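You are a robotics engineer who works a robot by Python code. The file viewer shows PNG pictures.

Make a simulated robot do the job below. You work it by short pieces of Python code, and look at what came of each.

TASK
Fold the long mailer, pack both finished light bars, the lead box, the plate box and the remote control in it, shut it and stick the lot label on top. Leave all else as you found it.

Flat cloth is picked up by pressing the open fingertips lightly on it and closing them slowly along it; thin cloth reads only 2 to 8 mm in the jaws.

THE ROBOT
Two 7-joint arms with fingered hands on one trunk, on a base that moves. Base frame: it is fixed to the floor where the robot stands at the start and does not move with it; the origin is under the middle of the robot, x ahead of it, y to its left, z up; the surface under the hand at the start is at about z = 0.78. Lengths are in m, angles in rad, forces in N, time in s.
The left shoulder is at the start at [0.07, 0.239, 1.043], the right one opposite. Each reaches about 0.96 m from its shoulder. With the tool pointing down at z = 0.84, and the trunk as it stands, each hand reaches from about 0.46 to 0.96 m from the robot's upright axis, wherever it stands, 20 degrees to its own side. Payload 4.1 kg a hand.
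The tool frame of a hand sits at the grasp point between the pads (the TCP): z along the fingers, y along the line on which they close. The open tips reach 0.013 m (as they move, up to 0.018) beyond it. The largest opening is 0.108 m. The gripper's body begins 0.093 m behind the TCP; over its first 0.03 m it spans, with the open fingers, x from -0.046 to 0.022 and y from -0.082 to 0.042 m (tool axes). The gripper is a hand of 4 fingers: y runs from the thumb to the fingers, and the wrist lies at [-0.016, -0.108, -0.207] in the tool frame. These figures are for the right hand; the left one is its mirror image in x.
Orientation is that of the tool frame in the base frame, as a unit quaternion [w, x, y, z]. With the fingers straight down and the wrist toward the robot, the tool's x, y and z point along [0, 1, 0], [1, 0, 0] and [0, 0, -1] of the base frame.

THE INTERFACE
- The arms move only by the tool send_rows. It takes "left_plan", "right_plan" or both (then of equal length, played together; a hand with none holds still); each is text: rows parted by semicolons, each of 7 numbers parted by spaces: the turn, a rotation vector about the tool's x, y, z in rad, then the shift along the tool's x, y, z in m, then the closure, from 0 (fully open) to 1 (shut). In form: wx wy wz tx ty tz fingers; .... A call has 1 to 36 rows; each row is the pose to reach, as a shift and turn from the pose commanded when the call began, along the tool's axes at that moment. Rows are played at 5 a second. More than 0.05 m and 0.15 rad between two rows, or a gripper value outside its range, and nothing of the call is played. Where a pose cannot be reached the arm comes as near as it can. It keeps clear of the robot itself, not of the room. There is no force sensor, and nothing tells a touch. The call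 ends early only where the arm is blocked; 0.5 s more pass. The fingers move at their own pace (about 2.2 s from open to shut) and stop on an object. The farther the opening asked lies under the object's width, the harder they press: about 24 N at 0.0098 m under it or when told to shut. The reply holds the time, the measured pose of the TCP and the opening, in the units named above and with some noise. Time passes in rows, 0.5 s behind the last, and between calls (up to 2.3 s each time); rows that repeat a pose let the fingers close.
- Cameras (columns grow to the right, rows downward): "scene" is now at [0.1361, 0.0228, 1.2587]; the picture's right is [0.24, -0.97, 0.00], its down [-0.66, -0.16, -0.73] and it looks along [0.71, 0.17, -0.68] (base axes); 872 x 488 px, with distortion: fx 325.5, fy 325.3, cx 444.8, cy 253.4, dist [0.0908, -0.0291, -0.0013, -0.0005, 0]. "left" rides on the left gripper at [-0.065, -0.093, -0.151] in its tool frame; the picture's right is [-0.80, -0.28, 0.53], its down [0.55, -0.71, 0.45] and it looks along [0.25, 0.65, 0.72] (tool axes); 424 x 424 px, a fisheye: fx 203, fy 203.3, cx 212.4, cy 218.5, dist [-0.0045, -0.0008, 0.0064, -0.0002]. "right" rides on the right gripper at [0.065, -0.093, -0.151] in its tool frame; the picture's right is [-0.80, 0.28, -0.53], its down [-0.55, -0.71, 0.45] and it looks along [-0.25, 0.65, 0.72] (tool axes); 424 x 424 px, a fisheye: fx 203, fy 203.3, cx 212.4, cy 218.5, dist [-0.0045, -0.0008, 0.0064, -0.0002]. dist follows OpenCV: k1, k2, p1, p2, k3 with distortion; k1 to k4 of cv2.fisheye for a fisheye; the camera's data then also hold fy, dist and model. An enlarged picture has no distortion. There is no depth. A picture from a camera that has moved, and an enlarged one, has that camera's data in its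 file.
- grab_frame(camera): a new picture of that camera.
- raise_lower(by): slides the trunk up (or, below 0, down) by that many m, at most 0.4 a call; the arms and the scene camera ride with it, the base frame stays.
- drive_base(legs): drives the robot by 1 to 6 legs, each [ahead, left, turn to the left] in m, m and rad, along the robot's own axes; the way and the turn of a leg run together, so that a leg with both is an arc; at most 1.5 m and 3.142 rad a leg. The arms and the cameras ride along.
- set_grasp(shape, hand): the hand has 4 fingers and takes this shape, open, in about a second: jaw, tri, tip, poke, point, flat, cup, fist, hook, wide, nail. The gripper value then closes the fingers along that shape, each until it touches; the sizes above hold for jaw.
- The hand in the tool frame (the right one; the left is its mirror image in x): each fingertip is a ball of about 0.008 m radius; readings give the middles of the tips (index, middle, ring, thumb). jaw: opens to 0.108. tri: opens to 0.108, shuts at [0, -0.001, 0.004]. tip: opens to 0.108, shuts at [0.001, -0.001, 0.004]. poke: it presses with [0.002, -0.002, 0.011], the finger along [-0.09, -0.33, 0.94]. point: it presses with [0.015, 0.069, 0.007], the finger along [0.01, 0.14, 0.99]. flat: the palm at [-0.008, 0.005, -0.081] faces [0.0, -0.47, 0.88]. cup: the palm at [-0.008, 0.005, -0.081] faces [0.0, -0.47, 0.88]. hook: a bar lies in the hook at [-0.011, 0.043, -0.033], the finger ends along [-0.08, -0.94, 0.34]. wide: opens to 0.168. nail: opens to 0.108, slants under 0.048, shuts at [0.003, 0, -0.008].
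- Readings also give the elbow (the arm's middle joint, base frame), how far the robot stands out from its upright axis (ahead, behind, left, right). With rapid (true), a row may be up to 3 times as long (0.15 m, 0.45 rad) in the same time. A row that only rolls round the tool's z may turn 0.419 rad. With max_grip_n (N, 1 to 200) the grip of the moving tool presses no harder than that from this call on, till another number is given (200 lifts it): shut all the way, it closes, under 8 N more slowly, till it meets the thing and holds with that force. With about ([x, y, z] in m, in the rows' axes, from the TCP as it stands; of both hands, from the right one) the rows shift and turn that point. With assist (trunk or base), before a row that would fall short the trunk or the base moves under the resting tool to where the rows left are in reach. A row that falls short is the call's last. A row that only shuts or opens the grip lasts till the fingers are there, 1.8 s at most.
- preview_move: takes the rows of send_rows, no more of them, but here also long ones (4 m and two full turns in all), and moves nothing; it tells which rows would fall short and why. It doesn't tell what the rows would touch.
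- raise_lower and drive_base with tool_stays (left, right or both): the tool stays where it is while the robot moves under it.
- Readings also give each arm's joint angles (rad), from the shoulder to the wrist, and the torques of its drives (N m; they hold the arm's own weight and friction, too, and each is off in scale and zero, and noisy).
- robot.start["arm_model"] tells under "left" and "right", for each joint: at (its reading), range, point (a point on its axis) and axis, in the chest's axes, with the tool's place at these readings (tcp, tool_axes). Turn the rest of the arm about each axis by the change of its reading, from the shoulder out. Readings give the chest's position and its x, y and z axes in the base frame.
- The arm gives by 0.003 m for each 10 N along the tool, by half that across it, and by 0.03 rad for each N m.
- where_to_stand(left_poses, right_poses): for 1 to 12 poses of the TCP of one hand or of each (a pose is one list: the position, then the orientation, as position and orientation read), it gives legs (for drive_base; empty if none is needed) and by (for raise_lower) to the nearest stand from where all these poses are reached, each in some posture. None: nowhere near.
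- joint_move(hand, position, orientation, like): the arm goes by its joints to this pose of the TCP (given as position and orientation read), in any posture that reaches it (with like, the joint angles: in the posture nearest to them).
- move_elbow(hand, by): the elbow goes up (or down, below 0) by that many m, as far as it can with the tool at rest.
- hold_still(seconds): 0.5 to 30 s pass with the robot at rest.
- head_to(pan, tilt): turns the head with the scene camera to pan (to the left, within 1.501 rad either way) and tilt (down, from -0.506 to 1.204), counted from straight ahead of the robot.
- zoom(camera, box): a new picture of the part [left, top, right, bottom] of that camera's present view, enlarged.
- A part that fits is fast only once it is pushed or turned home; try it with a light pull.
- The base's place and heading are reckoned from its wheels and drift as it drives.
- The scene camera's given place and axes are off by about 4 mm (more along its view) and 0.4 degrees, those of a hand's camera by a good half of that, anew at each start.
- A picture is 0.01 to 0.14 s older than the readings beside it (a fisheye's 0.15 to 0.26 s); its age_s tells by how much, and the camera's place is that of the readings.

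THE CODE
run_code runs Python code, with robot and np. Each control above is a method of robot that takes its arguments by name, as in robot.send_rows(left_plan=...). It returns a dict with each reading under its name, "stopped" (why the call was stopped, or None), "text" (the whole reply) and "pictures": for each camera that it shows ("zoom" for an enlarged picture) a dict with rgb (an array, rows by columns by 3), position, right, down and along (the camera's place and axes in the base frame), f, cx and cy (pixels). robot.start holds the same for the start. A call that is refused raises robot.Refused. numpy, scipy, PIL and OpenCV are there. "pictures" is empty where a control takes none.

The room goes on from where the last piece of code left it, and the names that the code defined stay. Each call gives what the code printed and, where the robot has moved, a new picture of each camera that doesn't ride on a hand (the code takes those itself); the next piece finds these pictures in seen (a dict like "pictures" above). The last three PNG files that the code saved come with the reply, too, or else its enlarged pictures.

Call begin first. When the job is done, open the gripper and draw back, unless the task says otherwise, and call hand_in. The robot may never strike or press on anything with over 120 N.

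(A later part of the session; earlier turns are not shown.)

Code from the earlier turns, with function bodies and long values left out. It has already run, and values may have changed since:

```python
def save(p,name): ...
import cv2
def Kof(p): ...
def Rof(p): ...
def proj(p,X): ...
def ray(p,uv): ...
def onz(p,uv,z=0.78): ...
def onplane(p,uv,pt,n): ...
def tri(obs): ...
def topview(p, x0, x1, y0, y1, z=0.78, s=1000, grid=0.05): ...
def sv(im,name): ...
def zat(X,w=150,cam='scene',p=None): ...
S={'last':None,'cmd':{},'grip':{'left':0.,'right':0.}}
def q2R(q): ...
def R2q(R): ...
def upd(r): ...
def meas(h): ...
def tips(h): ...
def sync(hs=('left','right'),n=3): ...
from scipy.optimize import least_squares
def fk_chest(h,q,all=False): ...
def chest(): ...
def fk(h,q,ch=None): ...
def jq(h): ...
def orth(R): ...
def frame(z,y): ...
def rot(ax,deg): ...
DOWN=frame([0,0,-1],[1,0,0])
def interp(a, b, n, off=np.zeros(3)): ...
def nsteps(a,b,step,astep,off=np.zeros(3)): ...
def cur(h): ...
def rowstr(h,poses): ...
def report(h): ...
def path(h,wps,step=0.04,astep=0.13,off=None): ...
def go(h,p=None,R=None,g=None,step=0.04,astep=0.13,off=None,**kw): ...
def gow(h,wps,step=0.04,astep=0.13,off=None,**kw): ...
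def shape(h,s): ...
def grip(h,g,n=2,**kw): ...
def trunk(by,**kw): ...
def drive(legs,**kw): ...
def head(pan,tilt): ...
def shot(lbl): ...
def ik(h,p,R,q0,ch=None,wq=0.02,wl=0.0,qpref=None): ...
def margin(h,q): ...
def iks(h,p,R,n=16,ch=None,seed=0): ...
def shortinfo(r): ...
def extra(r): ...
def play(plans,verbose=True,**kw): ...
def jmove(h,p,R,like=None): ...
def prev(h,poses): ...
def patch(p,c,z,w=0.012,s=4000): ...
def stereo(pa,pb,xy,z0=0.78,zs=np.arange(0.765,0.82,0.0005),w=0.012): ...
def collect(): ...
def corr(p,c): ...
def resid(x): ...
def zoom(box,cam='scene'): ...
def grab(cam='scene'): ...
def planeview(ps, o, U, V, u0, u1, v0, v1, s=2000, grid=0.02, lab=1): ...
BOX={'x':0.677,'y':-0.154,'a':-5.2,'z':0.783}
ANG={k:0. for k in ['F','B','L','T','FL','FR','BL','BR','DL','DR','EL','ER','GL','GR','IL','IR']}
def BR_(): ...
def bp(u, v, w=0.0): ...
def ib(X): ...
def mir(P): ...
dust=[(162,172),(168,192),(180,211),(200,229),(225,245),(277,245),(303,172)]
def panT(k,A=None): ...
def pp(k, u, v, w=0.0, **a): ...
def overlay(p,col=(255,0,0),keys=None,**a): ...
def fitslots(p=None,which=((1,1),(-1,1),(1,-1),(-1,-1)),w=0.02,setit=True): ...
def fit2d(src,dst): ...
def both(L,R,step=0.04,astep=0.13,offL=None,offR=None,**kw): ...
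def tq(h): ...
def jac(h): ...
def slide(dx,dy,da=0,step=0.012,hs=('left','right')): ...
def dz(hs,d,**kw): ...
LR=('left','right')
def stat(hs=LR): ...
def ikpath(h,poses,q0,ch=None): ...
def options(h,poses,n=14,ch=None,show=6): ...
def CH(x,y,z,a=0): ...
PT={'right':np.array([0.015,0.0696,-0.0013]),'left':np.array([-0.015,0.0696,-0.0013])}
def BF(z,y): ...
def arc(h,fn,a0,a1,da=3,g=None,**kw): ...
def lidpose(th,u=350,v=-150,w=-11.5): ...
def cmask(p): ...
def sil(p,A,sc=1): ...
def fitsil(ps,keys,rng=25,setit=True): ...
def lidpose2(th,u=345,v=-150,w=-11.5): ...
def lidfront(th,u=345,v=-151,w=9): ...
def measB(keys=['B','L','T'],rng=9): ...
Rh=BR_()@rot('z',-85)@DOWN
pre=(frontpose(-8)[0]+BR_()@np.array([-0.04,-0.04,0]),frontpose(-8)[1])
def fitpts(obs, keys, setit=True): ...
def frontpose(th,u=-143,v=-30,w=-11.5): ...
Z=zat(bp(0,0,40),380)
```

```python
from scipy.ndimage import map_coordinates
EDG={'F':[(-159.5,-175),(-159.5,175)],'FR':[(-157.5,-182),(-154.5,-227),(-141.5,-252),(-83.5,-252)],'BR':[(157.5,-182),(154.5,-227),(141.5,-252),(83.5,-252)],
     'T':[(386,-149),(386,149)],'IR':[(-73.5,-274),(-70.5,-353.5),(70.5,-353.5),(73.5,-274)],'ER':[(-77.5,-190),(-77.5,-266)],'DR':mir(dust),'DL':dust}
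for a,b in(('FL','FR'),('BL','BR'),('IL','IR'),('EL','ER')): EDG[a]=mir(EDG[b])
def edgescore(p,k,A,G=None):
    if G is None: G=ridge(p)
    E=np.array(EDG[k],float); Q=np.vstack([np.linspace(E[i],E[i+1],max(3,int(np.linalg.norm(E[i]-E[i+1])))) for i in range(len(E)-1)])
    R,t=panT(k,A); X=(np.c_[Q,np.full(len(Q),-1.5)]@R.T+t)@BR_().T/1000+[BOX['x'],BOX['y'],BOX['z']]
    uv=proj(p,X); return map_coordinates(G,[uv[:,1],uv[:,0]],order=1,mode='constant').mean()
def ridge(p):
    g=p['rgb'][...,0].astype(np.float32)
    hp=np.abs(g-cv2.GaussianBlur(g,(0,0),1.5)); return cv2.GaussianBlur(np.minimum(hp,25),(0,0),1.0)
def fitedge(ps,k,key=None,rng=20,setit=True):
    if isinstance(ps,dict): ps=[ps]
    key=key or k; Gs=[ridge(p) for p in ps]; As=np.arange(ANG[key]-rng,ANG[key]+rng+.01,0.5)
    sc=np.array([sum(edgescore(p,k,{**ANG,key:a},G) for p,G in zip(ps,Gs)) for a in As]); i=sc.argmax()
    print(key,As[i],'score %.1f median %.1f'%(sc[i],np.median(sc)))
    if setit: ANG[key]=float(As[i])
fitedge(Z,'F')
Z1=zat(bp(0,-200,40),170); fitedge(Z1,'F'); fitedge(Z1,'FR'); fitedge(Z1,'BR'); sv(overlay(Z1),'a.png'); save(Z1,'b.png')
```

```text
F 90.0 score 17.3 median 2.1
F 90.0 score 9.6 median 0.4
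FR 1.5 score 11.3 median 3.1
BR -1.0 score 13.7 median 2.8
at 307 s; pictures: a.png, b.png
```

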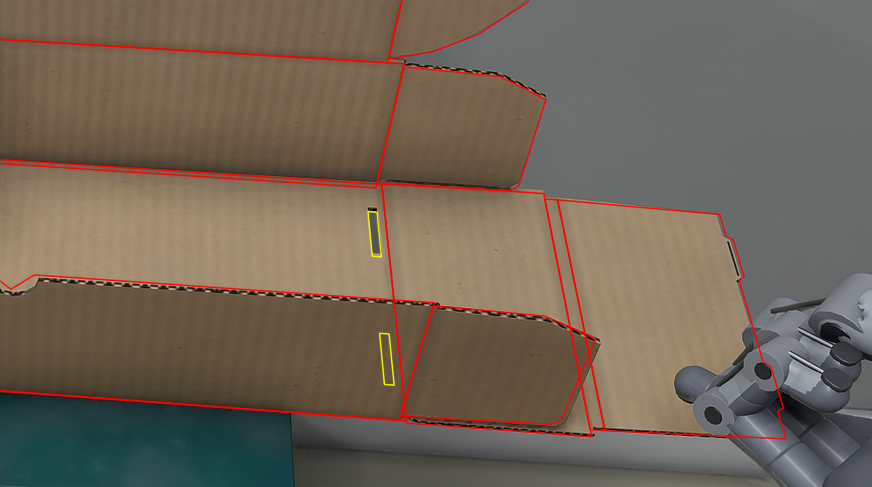

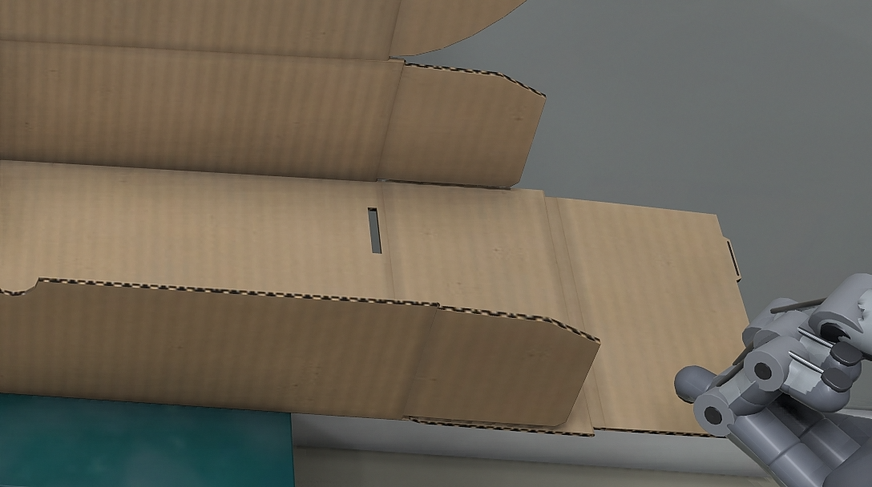

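```python
gow('left',[(bp(10,90,40),),(bp(-20,110,170),),(bp(-100,280,220),BR_()@rot('z',-50)@DOWN)],verbose=False)
go('right',S['cmd']['right'][0]+[-0.06,-0.12,0.12],verbose=False)
drive([[0.17,-0.07,0]])
trunk(1.17-S['last']['chest position'][2])
head(0.08,0.88)
ANG.update(FR=0,BR=0)
fitslots(which=((1,1),(1,-1)))
def earpose(k,ph,r=57,zz=28):
    su=1 if k[0]=='B' else -1; s_=1 if k[1]=='L' else -1; h='left' if s_>0 else 'right'
    X=pp(k,su*(76.5+zz),s_*(180+r),-11.5,**{k:ph})
    yaw=np.interp(ph,[0,90,130],[25,5,-5]) if su>0 else np.interp(ph,[0,90,130],[40,15,0])
    d=np.array([-su*np.sin(np.radians(yaw)),-s_*np.cos(np.radians(yaw)),-0.15])
    R=BF(d,[0,0,-1]); return (X-R@PT[h],R)
o=options('right',[earpose('BR',t) for t in (-15,20,45,70,90,115,130)],show=3)
o=options('right',[earpose('FR',t) for t in (-15,20,45,70,90,115,130)],show=3)
print(jq('right'))
Z=zat(bp(0,0,60),560); fitedge(Z,'F'); fitedge(Z,'T','B',rng=8); sv(overlay(Z),'a.png')
```

```text
[0.0587, -0.4004, -0.005]
(1, 1) 0.90 -1.5 0.3 | (1, -1) 0.83 0.5 -0.0 | 
{'x': 0.5828300484814518, 'y': -0.328781811725021, 'a': -2.9067886546910797, 'z': 0.783} res mm [0.2 0.2]
m 0.67 [ 1.12  0.98 -1.49  1.2  -0.71  1.22 -1.87] -> [ 1.19  1.12 -1.67  1.85 -0.99  0.4  -1.05] elbow [ 0.43 -0.89  1.12]
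m 0.62 [ 0.93  0.91 -1.08  1.15 -1.01  1.39 -1.74] -> [ 0.83  1.05 -1.12  1.81 -1.37  0.74 -0.82] elbow [ 0.41 -0.88  1.06]
m 0.61 [ 0.93  0.9  -1.07  1.15 -1.01  1.39 -1.74] -> [ 0.82  1.05 -1.11  1.81 -1.37  0.74 -0.81] elbow [ 0.41 -0.88  1.06]
m 0.07 [-0.12  0.55 -0.06  2.45 -2.26  1.41 -0.26] -> [ 0.31  0.55 -0.25  1.91 -1.84  1.53 -0.87] elbow [ 0.1  -0.84  0.84]
m 0.06 [-0.1   0.65 -0.12  2.45 -2.25  1.34 -0.18] -> [ 0.33  0.62 -0.32  1.91 -1.79  1.45 -0.85] elbow [ 0.11 -0.87  0.86]
m 0.05 [ 0.07  0.98 -0.39  2.46 -2.28  1.08  0.15] -> [ 0.46  0.85 -0.6   1.92 -1.63  1.15 -0.81] elbow [ 0.17 -0.95  0.95]
[ 0.37   2.138 -0.881  2.51   1.066 -0.086 -2.606]
F 89.0 score 18.3 median 1.7
B 85.1 score 6.2 median 1.6
at 323 s; pictures: scene, a.png
```

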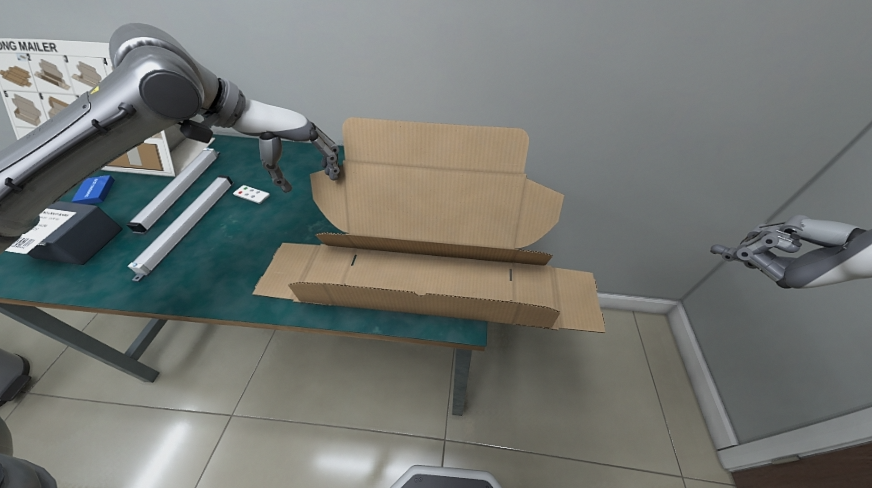

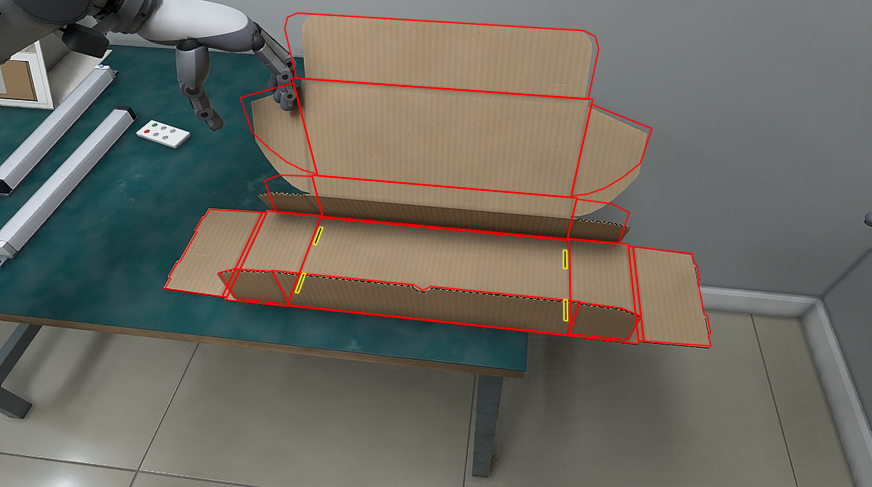

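```python
ANG.update(B=110,L=-35); fitsil(Z,['B','L'],rng=20)
print(ib(tips('left')))
go('left',S['cmd']['left'][0]+[-0.04,0.0,0.02],step=0.008,verbose=False)
go('left',S['cmd']['left'][0]+[-0.08,0.06,0.02],step=0.02,verbose=False)
fitslots(which=((1,1),(1,-1)))
ANG.update(B=95,L=-10); Z=zat(bp(30,0,100),560); fitsil(Z,['B','L','T'],rng=20); fitedge(Z,'BR','B',setit=False); sv(overlay(Z),'a.png')
```

```text
{'B': 108.8, 'L': -44.6}
[[ 87.8842 186.5031 195.2152]
 [101.7363 200.2033 195.3765]
 [115.1133 210.0012 199.7647]
 [ 46.324  256.0395 195.3194]]
(1, 1) 0.92 0.2 -0.0 | (1, -1) 0.89 0.2 -0.3 | 
{'x': 0.5829880488286752, 'y': -0.32895671582969804, 'a': -2.9067886546910793, 'z': 0.783} res mm [0.2 0.2]
{'B': 88.6, 'L': -21.2, 'T': -8.6}
B 89.1 score 10.6 median 3.1
at 326 s; pictures: scene, a.png
```

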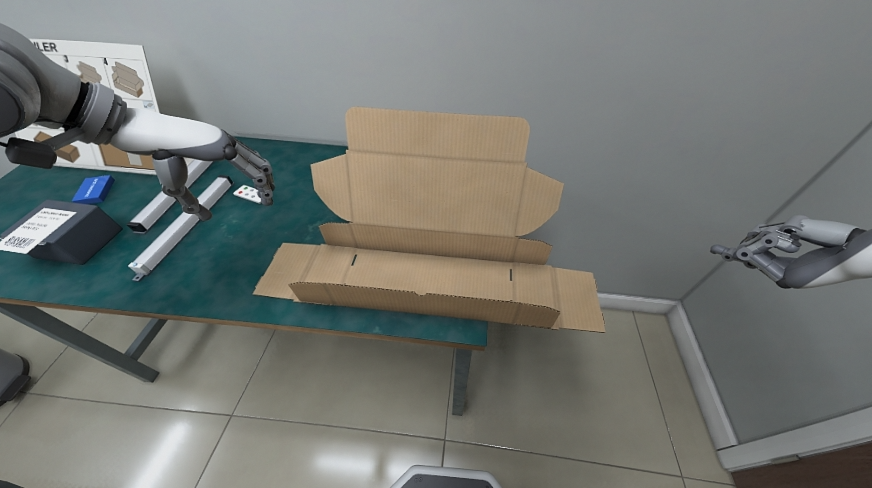

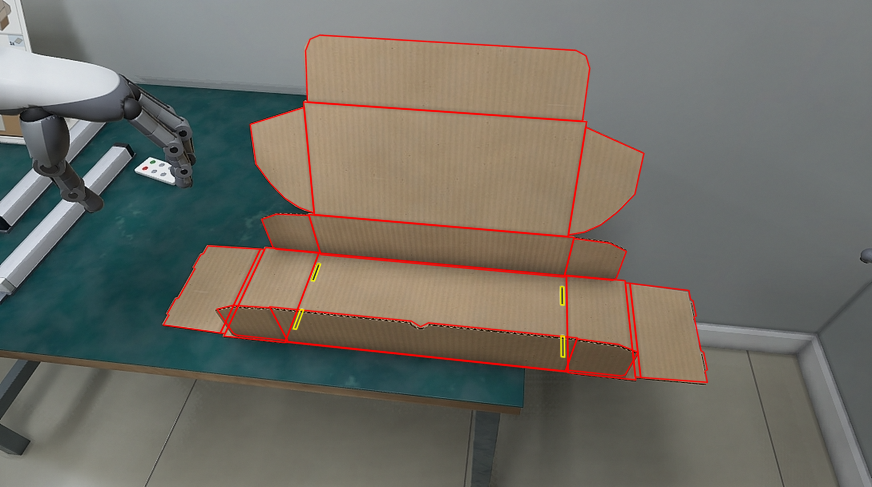

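```python
ANG['B']=89
Rh=BR_()@rot('z',-80)@DOWN
gow('left',[(bp(-12,70,170),Rh,0.4),(bp(-12,70,25),)],verbose=False)
T0={h:tq(h) for h in LR}
go('left',bp(-12,70,5),step=0.005); stat(['left']); print(ib(tips('left')))
e0=earpose('BR',-18); Vb=BR_()[:,1]
jmove('right',e0[0]-0.15*Vb+[0,0,0.1],e0[1],like=[1.0,1.05,-1.2,1.3,-0.9,1.3,-1.8])
gow('right',[(e0[0]-0.06*Vb,),e0],verbose=False)
print(ib(tips('right')))
arc('right',lambda t:earpose('BR',t),-18,60,5)
ANG['BR']=60; Z=zat(bp(20,-180,40),260); fitedge(Z,'BR',setit=False); sv(overlay(Z),'a.png')
```

```text
{"left joints allow a turn about the tool's z of": [3.316, -2.269]}
left p [ 0.5666 -0.2569  0.7942] err mm [-8.   1.5  6.2] deg [-0.1  1.4 -0.2] gap 0.0647 q [ 0.57  0.88 -0.75  2.1   1.32 -1.16 -0.41]
left err [-8.   1.5  6.2] tips w [-0.8  0.2  1.8  0.6] dtq [-11.2  -0.2 -12.9  -4.5  -0.   -1.9  -0.3]
[[-22.5044  30.8301   7.165 ]
 [ -3.496   35.528    8.1994]
 [ 14.713   35.5209   9.7655]
 [-23.7808 111.3834   8.5821]]
right p [ 0.6492 -0.7089  0.9771] err mm [-0.2  0.9 -0.6] deg [0.3 0.1 0.1] gap 0.1037 q [ 1.12  1.21 -1.35  1.1  -0.71  1.56 -1.98]
[[ 101.462  -228.279    27.0201]
 [  98.4614 -283.5358  111.4798]
 [  86.5308 -295.5382  114.6648]
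 [ 107.4264 -251.1007   64.9298]]
{"right joints allow a turn about the tool's z of": [6.283, -1.396]}
right p [ 0.5859 -0.5378  0.8793] err mm [-2.1  0.5  0.4] deg [-0.1 -0.3 -0.1] gap 0.1037 q [ 0.96  1.17 -1.36  1.66 -0.88  0.87 -1.5 ]
BR 62.0 score 18.3 median 4.0
at 339 s; pictures: scene, a.png
```

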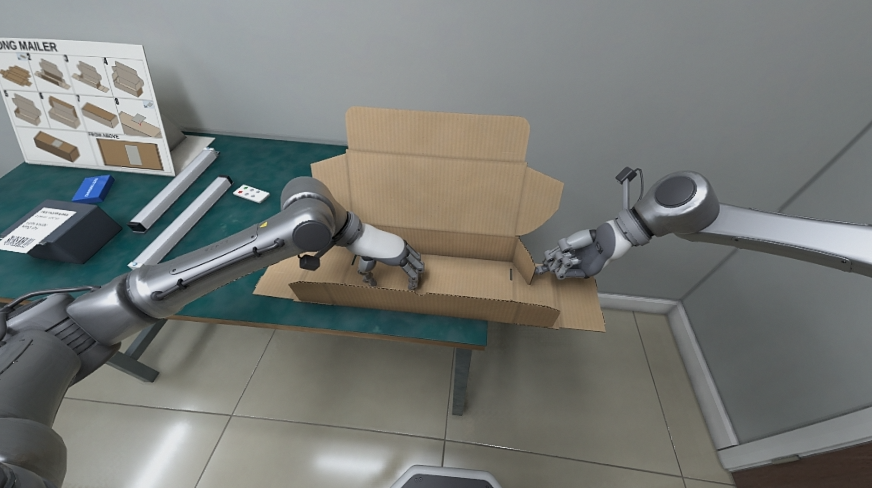

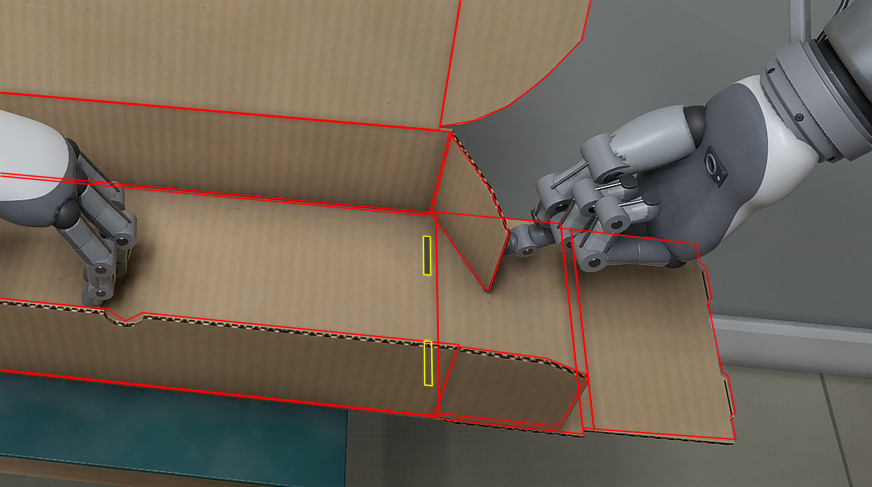

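```python
dz(['left'],0.0015)
arc('right',lambda t:earpose('BR',t),60,127,5)
ANG['BR']=128; Z=zat(bp(20,-180,40),260); fitedge(Z,'BR',setit=False); sv(overlay(Z),'a.png')
arc('right',lambda t:earpose('BR',t),127,65,7,verbose=False)
ANG['BR']=88; Z=zat(bp(20,-180,40),260); fitedge(Z,'BR'); fitedge(Z,'F',rng=8); sv(overlay(Z),'b.png')
```

```text
{"right joints allow a turn about the tool's z of": [6.283, -0.349]}
right p [ 0.5865 -0.4721  0.8782] err mm [-0.7 -1.8 -0.8] deg [-0.2 -0.1 -0.1] gap 0.1037 q [ 1.09  1.14 -1.52  1.85 -1.1   0.49 -0.99]
BR 126.0 score 15.2 median 2.8
BR 83.5 score 14.3 median 4.0
F 88.5 score 13.4 median 1.0
at 346 s; pictures: scene, a.png, b.png
```

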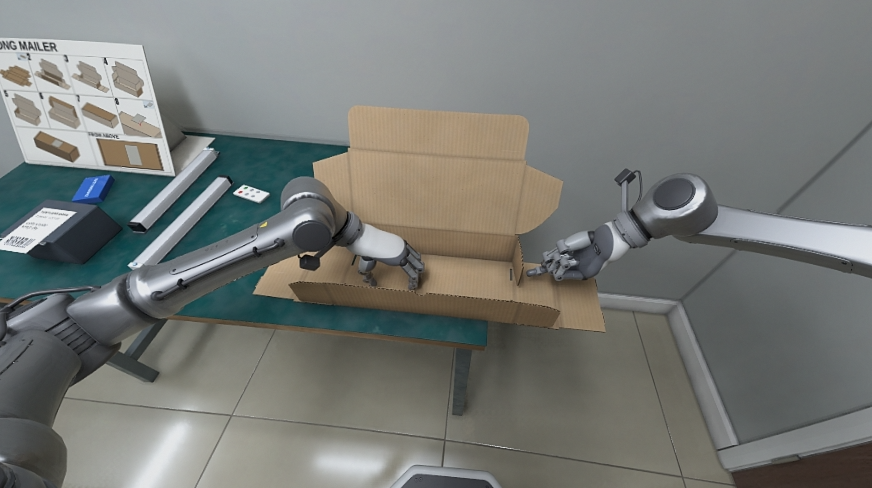

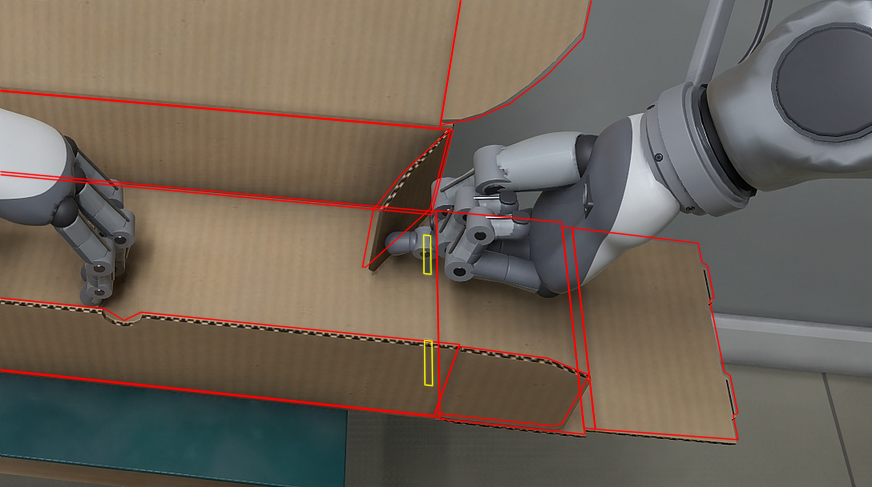

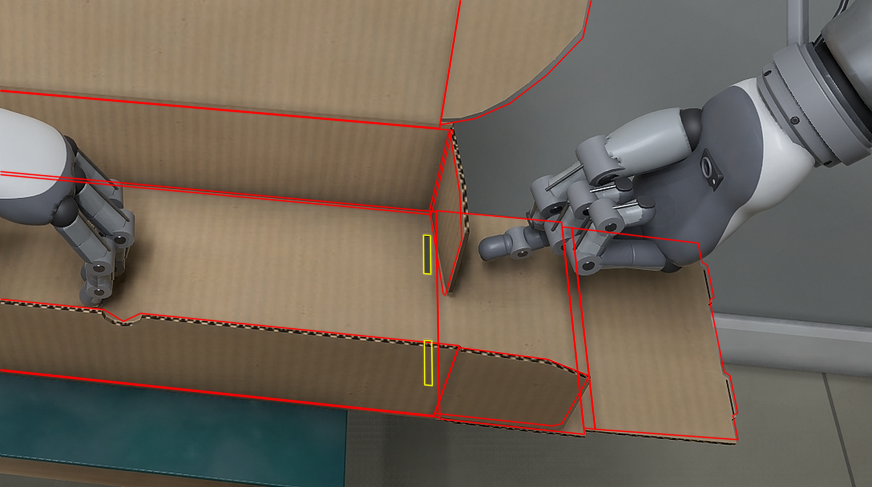

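```python
arc('right',lambda t:earpose('BR',t),65,134,6,verbose=False)
arc('right',lambda t:earpose('BR',t),134,65,7,verbose=False)
ANG['BR']=88; Z=zat(bp(20,-180,40),260); fitedge(Z,'BR',rng=10)
def earpose(k,ph,r=57,zz=28):
    su=1 if k[0]=='B' else -1; s_=1 if k[1]=='L' else -1; h='left' if s_>0 else 'right'
    X=pp(k,su*(76.5+zz),s_*(180+r),-11.5,**{k:ph})
    yaw=np.interp(ph,[0,90,130],[25,5,-5]) if su>0 else np.interp(ph,[0,90,130],[25,8,0])
    d=np.array([-su*np.sin(np.radians(yaw)),-s_*np.cos(np.radians(yaw)),-0.15])
    R=BF(d,[0,0,-1]); return (X-R@PT[h],R)
e0=earpose('FR',-18)
c=S['cmd']['right']
wps=[(c[0]-0.04*Vb+[0,0,0.10],),(e0[0]-0.05*Vb+[0,0,0.10],e0[1]),(e0[0]-0.02*Vb,),e0]
print(prev('right',path('right',wps,step=0.2,astep=1)+[(*earpose('FR',t),0) for t in range(-18,135,15)]))
```

```text
BR 92.0 score 14.7 median 4.7
every row is in reach
right fingertips at the last pose, as now bent (base frame): [[0.547, -0.475, 0.812], [0.519, -0.523, 0.897], [0.503, -0.527, 0.9], [0.542, -0.499, 0.849]]
at 352 s; pictures: scene, 640_zoom.png
```

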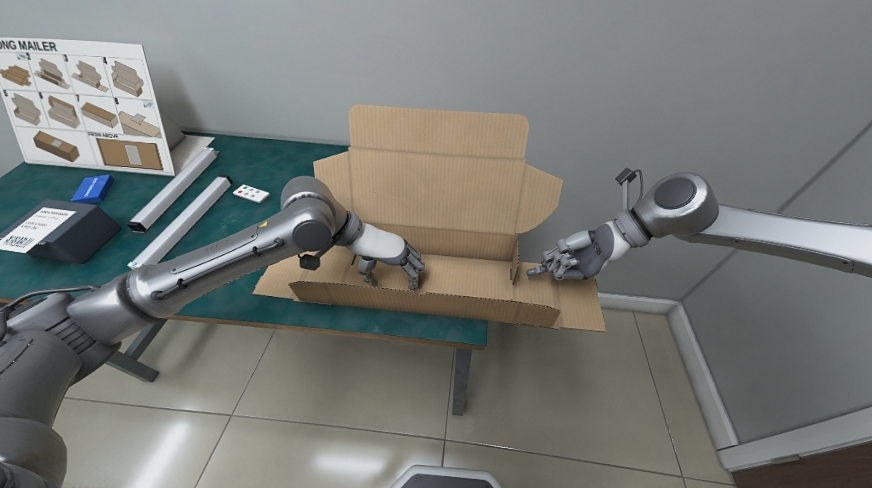

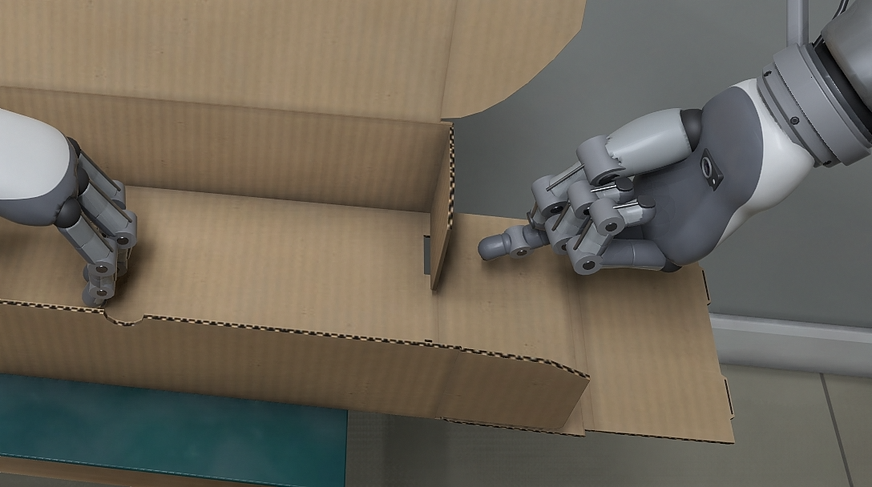

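```python
gow('right',wps,verbose=False)
arc('right',lambda t:earpose('FR',t),-18,132,5)
ANG['FR']=130; Z=zat(bp(0,-180,40),260); fitedge(Z,'FR',setit=False); sv(overlay(Z),'a.png')
arc('right',lambda t:earpose('FR',t),132,65,7,verbose=False)
go('right',S['cmd']['right'][0]-0.10*Vb+[0,0,0.08],verbose=False)
ANG['FR']=88; Z=zat(bp(0,-150,40),260); fitedge(Z,'FR',rng=12); fitedge(Z,'F',rng=8)
Z2=zat(bp(30,0,100),560); fitsil(Z2,['B','L','T'],rng=9); fitedge(Z2,'BL','B',rng=6); fitedge(Z,'BR',rng=8)
sv(overlay(Z),'b.png'); sv(overlay(Z2),'c.png')
```

```text
{"right joints allow a turn about the tool's z of": [6.283, -0.349]}
right p [ 0.5335 -0.4633  0.8809] err mm [0.6 1.  1.5] deg [-0.1  0.   0.2] gap 0.1038 q [ 1.08  1.17 -1.54  1.96 -1.17  0.48 -0.96]
FR 131.0 score 9.6 median 4.4
FR 84.5 score 12.3 median 5.6
F 82.0 score 14.8 median 1.3
{'B': 83.0, 'L': -18.2, 'T': -12.6}
B 77.0 score 3.9 median 3.6
BR 91.0 score 16.2 median 6.0
at 365 s; pictures: scene, a.png, b.png, c.png
```

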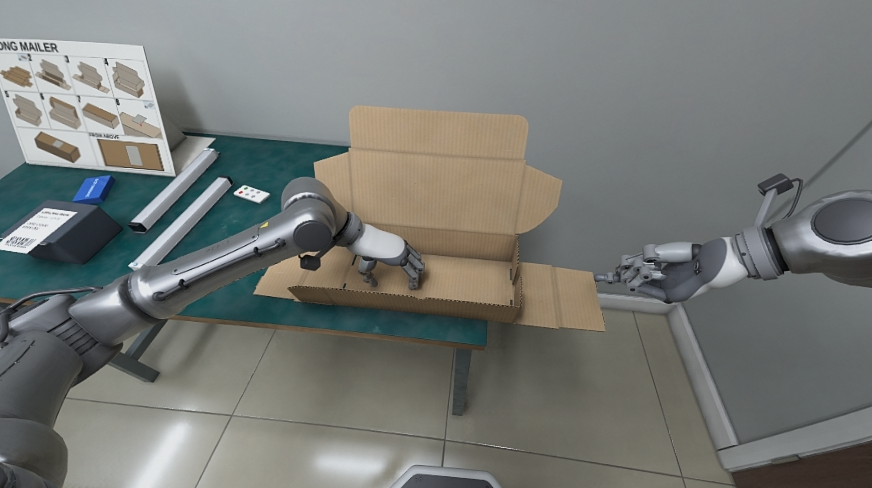

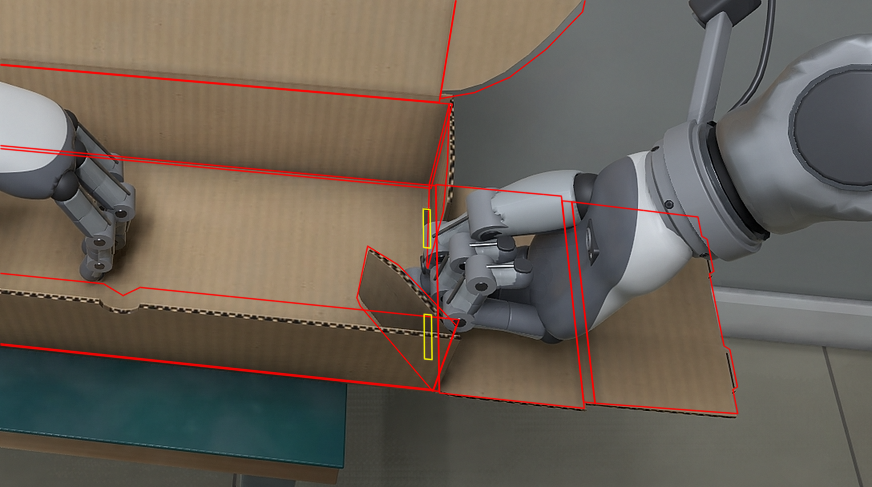

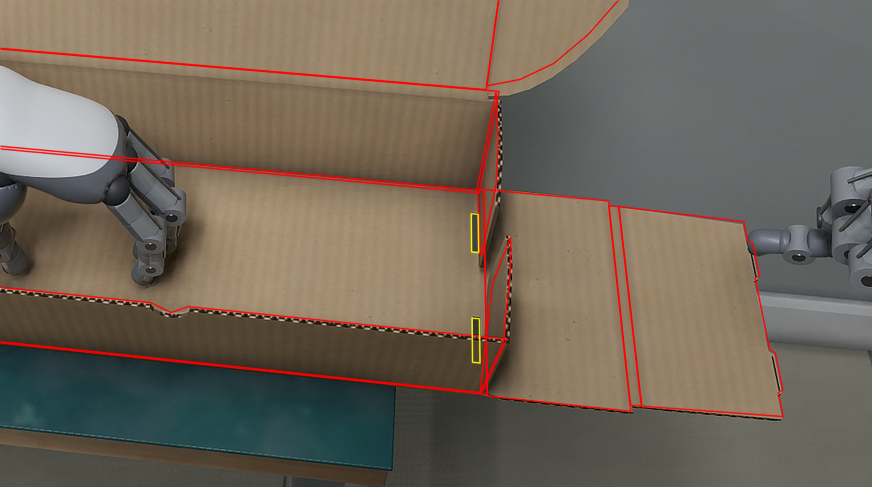

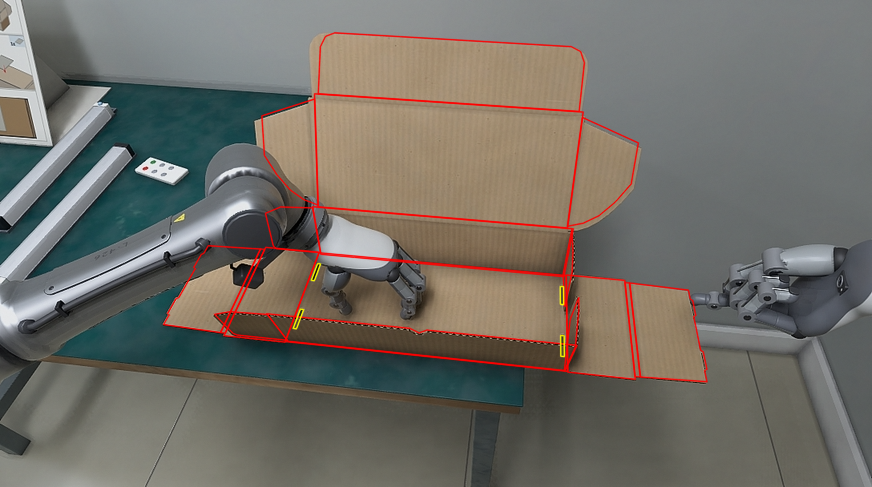

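```python
ANG.update(B=85,L=-20,T=-10)
e=earpose('FR',65); gow('right',[(e[0]-0.04*Vb,e[1]),e],verbose=False)
arc('right',lambda t:earpose('FR',t),65,137,6,verbose=False)
arc('right',lambda t:earpose('FR',t),137,65,7,verbose=False)
def wallpose(k,th,v,zz,yaw=25):
    su=1 if k=='B' else -1; s_=np.sign(v); h='left' if s_>0 else 'right'
    X=pp(k,su*(76.5+zz),v,-11.5,**{k:th})
    d=np.array([-su*np.sin(np.radians(yaw)),-s_*np.cos(np.radians(yaw)),-0.15])
    R=BF(d,[0,0,-1]); return (X-R@PT[h],R)
w0=wallpose('F',68,-165,62)
gow('right',[(w0[0]-0.07*Vb,w0[1]),w0],verbose=False)
arc('right',lambda t:wallpose('F',t,-165,62),68,93,2,verbose=False)
arc('right',lambda t:wallpose('F',t,-165,62),93,72,4,verbose=False)
w0=wallpose('B',60,-168,33)
gow('right',[(S['cmd']['right'][0]-0.12*Vb+[0,0,0.02],),(w0[0]-0.12*Vb+[0.02,0,0.02],w0[1]),(w0[0]-0.04*Vb+[0.012,0,0],),w0],verbose=False)
ANG.update(F=89,FR=90)
arc('right',lambda t:wallpose('B',t,-168,33),60,93,3)
Z=zat(bp(20,-150,40),260); fitedge(Z,'F',rng=8); fitedge(Z,'FR',rng=12); sv(overlay(Z,B=90),'a.png')
arc('right',lambda t:wallpose('B',t,-168,33),93,62,6,verbose=False)
gow('right',[(w0[0]-0.04*Vb+[0.012,0,0],),(w0[0]-0.15*Vb+[0.02,0,0.04],)],verbose=False)
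ANG['B']=89
Z2=zat(bp(30,0,100),560); fitsil(Z2,['B','L','T'],rng=9); Z=zat(bp(20,-150,40),260); save(Z,'b.png'); sv(overlay(Z),'c.png')
```

```text
{"right joints allow a turn about the tool's z of": [1.222, -1.396]}
right p [ 0.6409 -0.4956  0.8816] err mm [ 0.   0.3 -2. ] deg [ 0.2 -0.3 -0. ] gap 0.0 q [ 1.12  0.93 -1.44  1.31 -0.78  1.12 -1.73]
F 90.0 score 14.8 median 1.3
FR 92.5 score 12.8 median 5.3
{'B': 89.1, 'L': -22.2, 'T': -1.8}
at 389 s; pictures: scene, a.png, b.png, c.png
```

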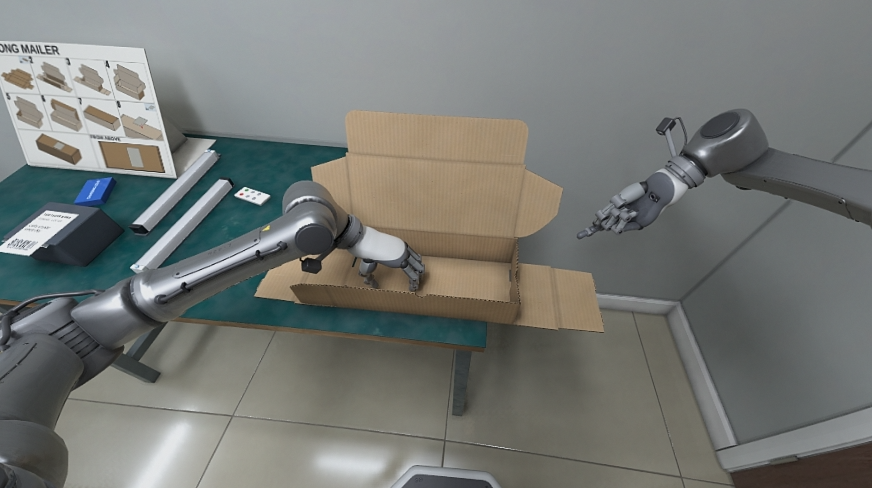

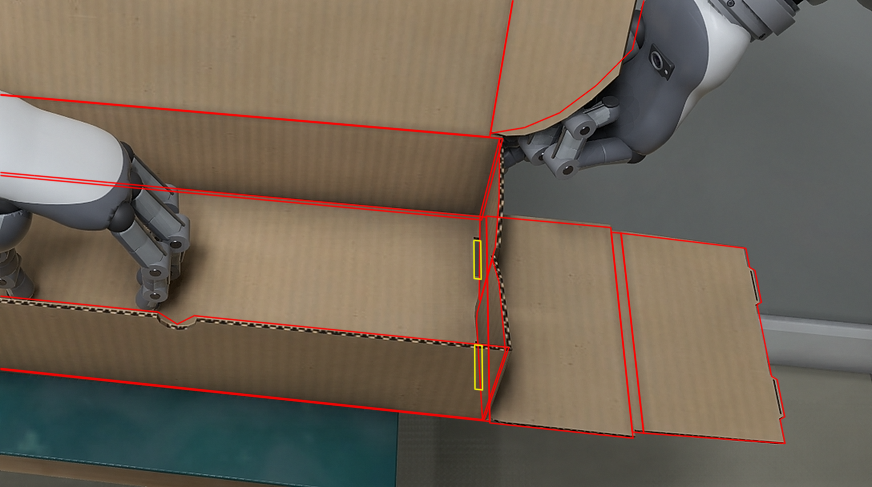

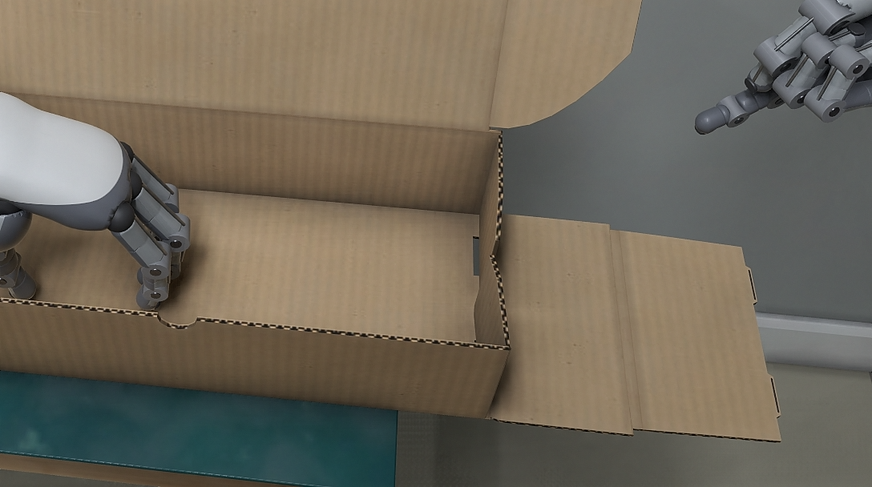

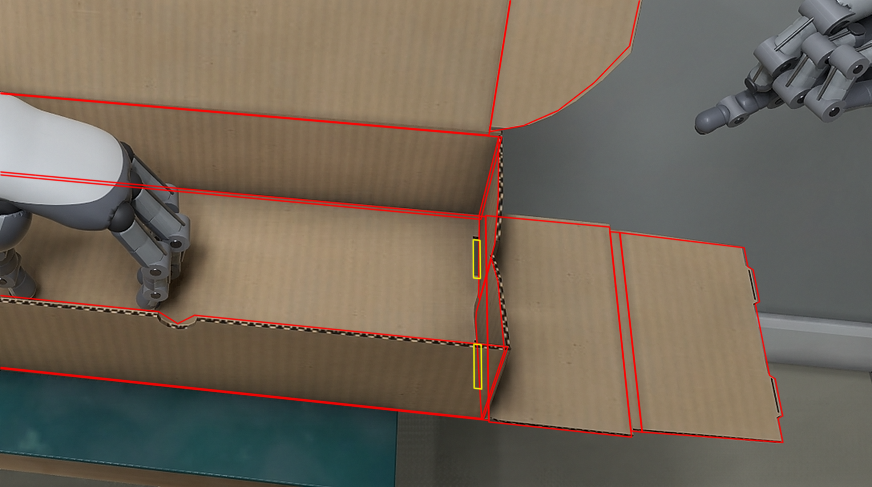

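```python
ANG.update(B=88.5,F=90)
def endpose(sd,th,v=335,u=0,bend=0):
    s_=1 if sd=='L' else -1; h='left' if s_>0 else 'right'
    X=pp('I'+sd,u,s_*v,-11.5,**{'E'+sd:th,'G'+sd:bend/2,'I'+sd:bend/2})
    R=BF([0,-s_,np.interp(th,[0,90],[0.15,0.0])],[0,0,-1]); return (X-R@PT[h],R)
e0=endpose('R',-6)
gow('right',[(e0[0]-0.08*Vb+[0.03,0,0.08],e0[1]),(e0[0]-0.07*Vb,),e0],verbose=False)
print(ib(tips('right')))
fn=lambda t:endpose('R',t,v=np.interp(t,[0,40],[336,330]),bend=np.interp(t,[0,40],[0,12]))
arc('right',fn,-6,50,3)
ANG.update(ER=50,GR=6,IR=6); Z=zat(bp(0,-220,60),330); sv(overlay(Z),'a.png')
arc('right',fn,50,89,3)
ANG.update(ER=89); Z=zat(bp(0,-200,70),330); sv(overlay(Z),'b.png'); save(grab('left'),'c.png')
```

```text
[[   1.5975 -333.332   -24.3921]
 [ -24.169  -404.6776   39.6855]
 [ -38.9564 -411.4101   41.188 ]
 [  -1.6843 -366.2463    3.8774]]
{"right joints allow a turn about the tool's z of": [5.585, -1.571]}
right p [ 0.5541 -0.6073  0.9668] err mm [ 0.2 -0.3  0.7] deg [-0.2  0.2  0.2] gap 0.1039 q [ 0.8   1.49 -1.27  1.91 -0.5   0.76 -1.71]
{"right joints allow a turn about the tool's z of": [6.283, -1.222]}
right p [ 0.5589 -0.5083  0.9998] err mm [0.1 1.2 0.9] deg [ 0.2 -0.2 -0.2] gap 0.0003 q [ 1.08  1.36 -1.4   2.01 -0.73  0.6  -1.31]
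at 400 s; pictures: scene, a.png, b.png, c.png
```

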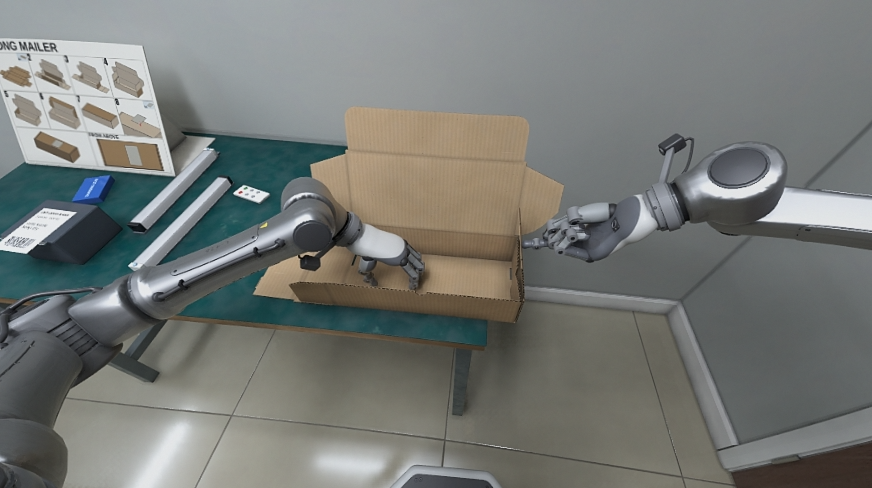

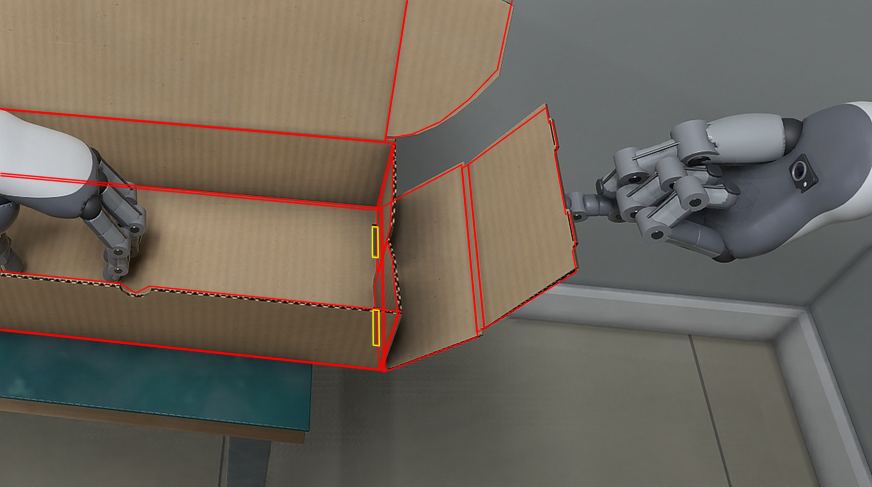

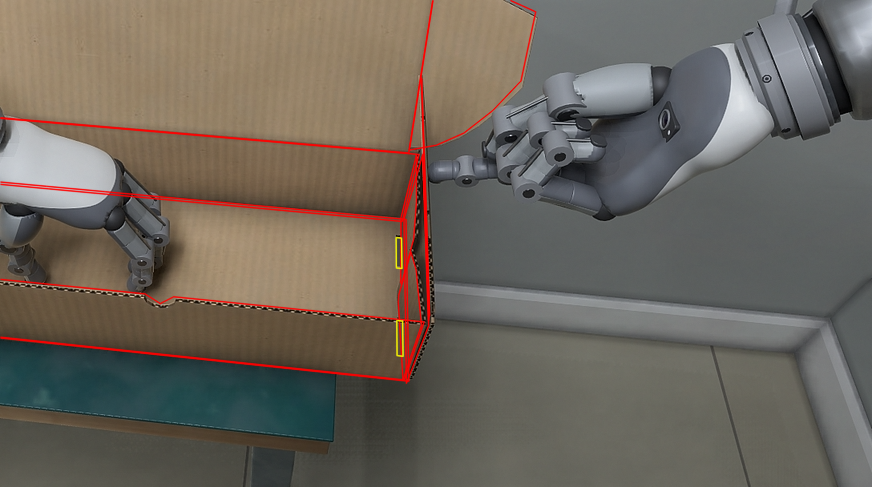

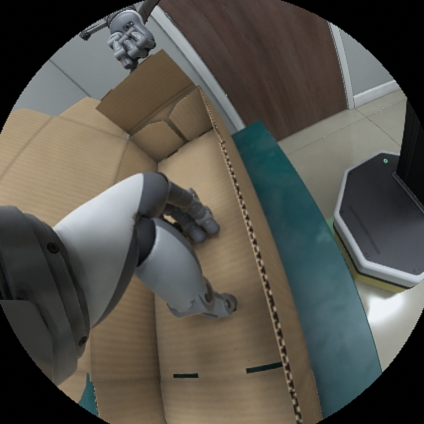

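```python
arc('right',fn,89,36,4,verbose=False)
go('right',S['cmd']['right'][0]-0.07*Vb,verbose=False)
ANG.update(ER=50,GR=3,IR=3); Z=zat(bp(0,-220,60),330); fitsil(Z,['ER','IR'],rng=12); sv(overlay(Z),'a.png')
def rollpose(sd,th,psi,d=45,zt=38,u=-8,amin=38,sq=0.):
    s_=1 if sd=='L' else -1
    t=np.radians(th); e=np.array([-np.cos(t),np.sin(t)])      # along the outer wall, (s,z)
    def dirn(a): a=np.radians(th+a); return np.array([-np.cos(a),np.sin(a)])
    h2=np.array([0,-1.5])+83*e+6.5*dirn(psi/2)
    f=h2+d*dirn(psi)+9.5*dirn(psi-90)
    tb=np.array([-9.5,zt]); D=np.linalg.norm(f-tb); al=np.degrees(np.arctan2(*(f-tb)))
    if psi<72 or al<amin: al=amin; D=88
    a=np.radians(al); y=np.array([np.sin(a),np.cos(a)]); z=np.array([np.cos(a),-np.sin(a)])
    g=(122.5-D+sq)/104
    c=f-y*(D/2)-z*3.5
    R=BF([0,-s_*z[0],z[1]],[0,-s_*y[0],y[1]])
    return bp(u,s_*(183-c[0]),c[1]),R,g
for ps in (10,60,80,100,140,180): print(ps,ib(rollpose('R',90,ps)[0]),rollpose('R',90,ps)[2])
seq=[rollpose('R',35,8),rollpose('R',60,10),rollpose('R',90,10)]+[rollpose('R',90,p) for p in (45,80,110,140,180)]
o=options('right',[x[:2] for x in seq],show=5); print(jq('right'))
```

```text
{'ER': 58.0, 'IR': -5.4}
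10 [  -8.     -213.8221  101.4236] 0.3317307692307692
60 [  -8.     -175.376    85.3387] 0.3317307692307692
80 [  -8.     -166.9835   73.1041] 0.34602624213686456
100 [  -8.     -164.4873   65.3238] 0.4283652156469064
140 [  -8.     -167.7064   49.9975] 0.6524891735571088
180 [  -8.     -179.5445   40.744 ] 0.9322684658760614
m 0.73 [ 0.39  1.06 -0.94  1.38 -0.21  1.21  0.99] -> [ 1.39  0.99 -1.83  1.75 -1.06  0.5   2.23] elbow [ 0.26 -0.95  0.99]
m 0.48 [ 0.21  0.65 -0.17  1.25 -0.9   1.52  1.41] -> [ 0.64  0.71 -0.63  1.71 -1.78  1.35  2.38] elbow [ 0.23 -0.86  0.88]
m 0.45 [ 0.21  0.61 -0.12  1.24 -0.96  1.56  1.43] -> [ 0.61  0.67 -0.56  1.71 -1.82  1.41  2.37] elbow [ 0.23 -0.85  0.87]
m 0.39 [ 0.24  0.87 -0.23  1.56  2.44 -1.32 -1.53] -> [ 0.74  0.86 -0.9   2.12  1.31 -1.17 -0.32] elbow [ 0.23 -0.92  0.94]
m 0.38 [ 0.49  1.12 -1.13  1.42 -0.06  1.18  0.88] -> [ 1.6   0.94 -2.18  1.81 -0.6   0.29  1.86] elbow [ 0.27 -0.96  1.02]
[ 0.609  1.539 -1.196  1.723 -0.377  0.956 -1.974]
at 404 s; pictures: scene, a.png
```

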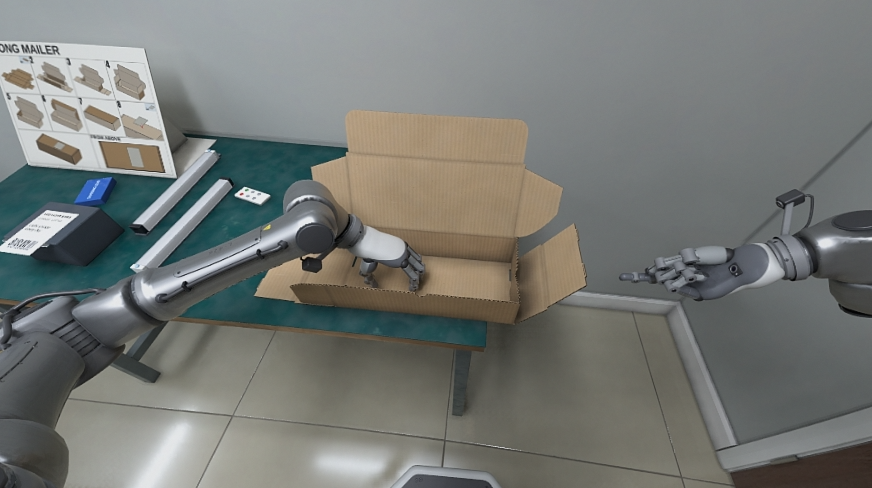

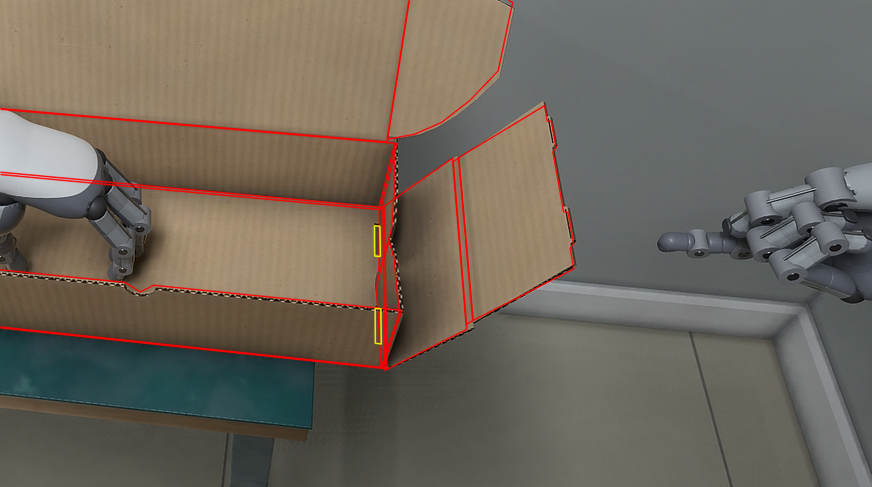

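```python
go('right',S['cmd']['right'][0]-0.08*Vb,verbose=False)
shape('right','jaw')
r0=rollpose('R',38,5)
jmove('right',r0[0]-0.13*Vb+[0,0,0.06],r0[1],like=[0.39,1.2,-0.94,1.38,-0.21,1.21,0.99])
gow('right',[(r0[0]-0.04*Vb,r0[1],r0[2]),r0],verbose=False)
print(ib(tips('right')))
def rollplay(sd,lst,**kw):
    h='left' if sd=='L' else 'right'; g=S['grip'][h]; out=[]
    for i,(p,R,gg) in enumerate(lst):
        if abs(gg-g)>=0.032: g=gg
        out.append((p,R,g))
    return play({h:path(h,[out[0]],step=0.02)+out[1:]},**kw)
rollplay('R',[rollpose('R',t,np.interp(t,[38,80],[3,10])) for t in np.linspace(38,90,18)]+[rollpose('R',90,p) for p in np.linspace(14,62,11)])
print(ib(tips('right')))
ANG.update(ER=90,GR=31,IR=31); Z=zat(bp(0,-170,70),300); sv(overlay(Z),'a.png'); save(grab('right'),'b.png'); save(zat(bp(0,-170,60),170,'left'),'c.png')
```

```text
right p [ 0.5519 -0.7811  0.8863] err mm [-0.1 -0.5 -1.7] deg [0.2 0.1 0. ] gap 0.1041 q [ 0.44  1.28 -0.99  1.27 -0.06  1.49  0.98]
[[ -17.6705 -292.2973   77.5053]
 [   1.0293 -293.6179   77.7575]
 [  17.6298 -297.0199   80.3846]
 [  -5.0163 -346.3359    9.941 ]]
{"right joints allow a turn about the tool's z of": [3.316, -6.283]}
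right p [ 0.5665 -0.5024  0.8679] err mm [0.3 0.2 0.8] deg [ 0.3 -0.1 -0.1] gap 0.0749 q [ 0.52  0.98 -1.04  1.67 -0.22  0.81  1.07]
[[ -16.8763 -143.563   116.4289]
 [   2.9236 -142.9562  117.1049]
 [  19.0145 -147.6126  119.9564]
 [  -2.6523 -198.4452   48.0125]]
at 417 s; pictures: scene, a.png, b.png, c.png
```

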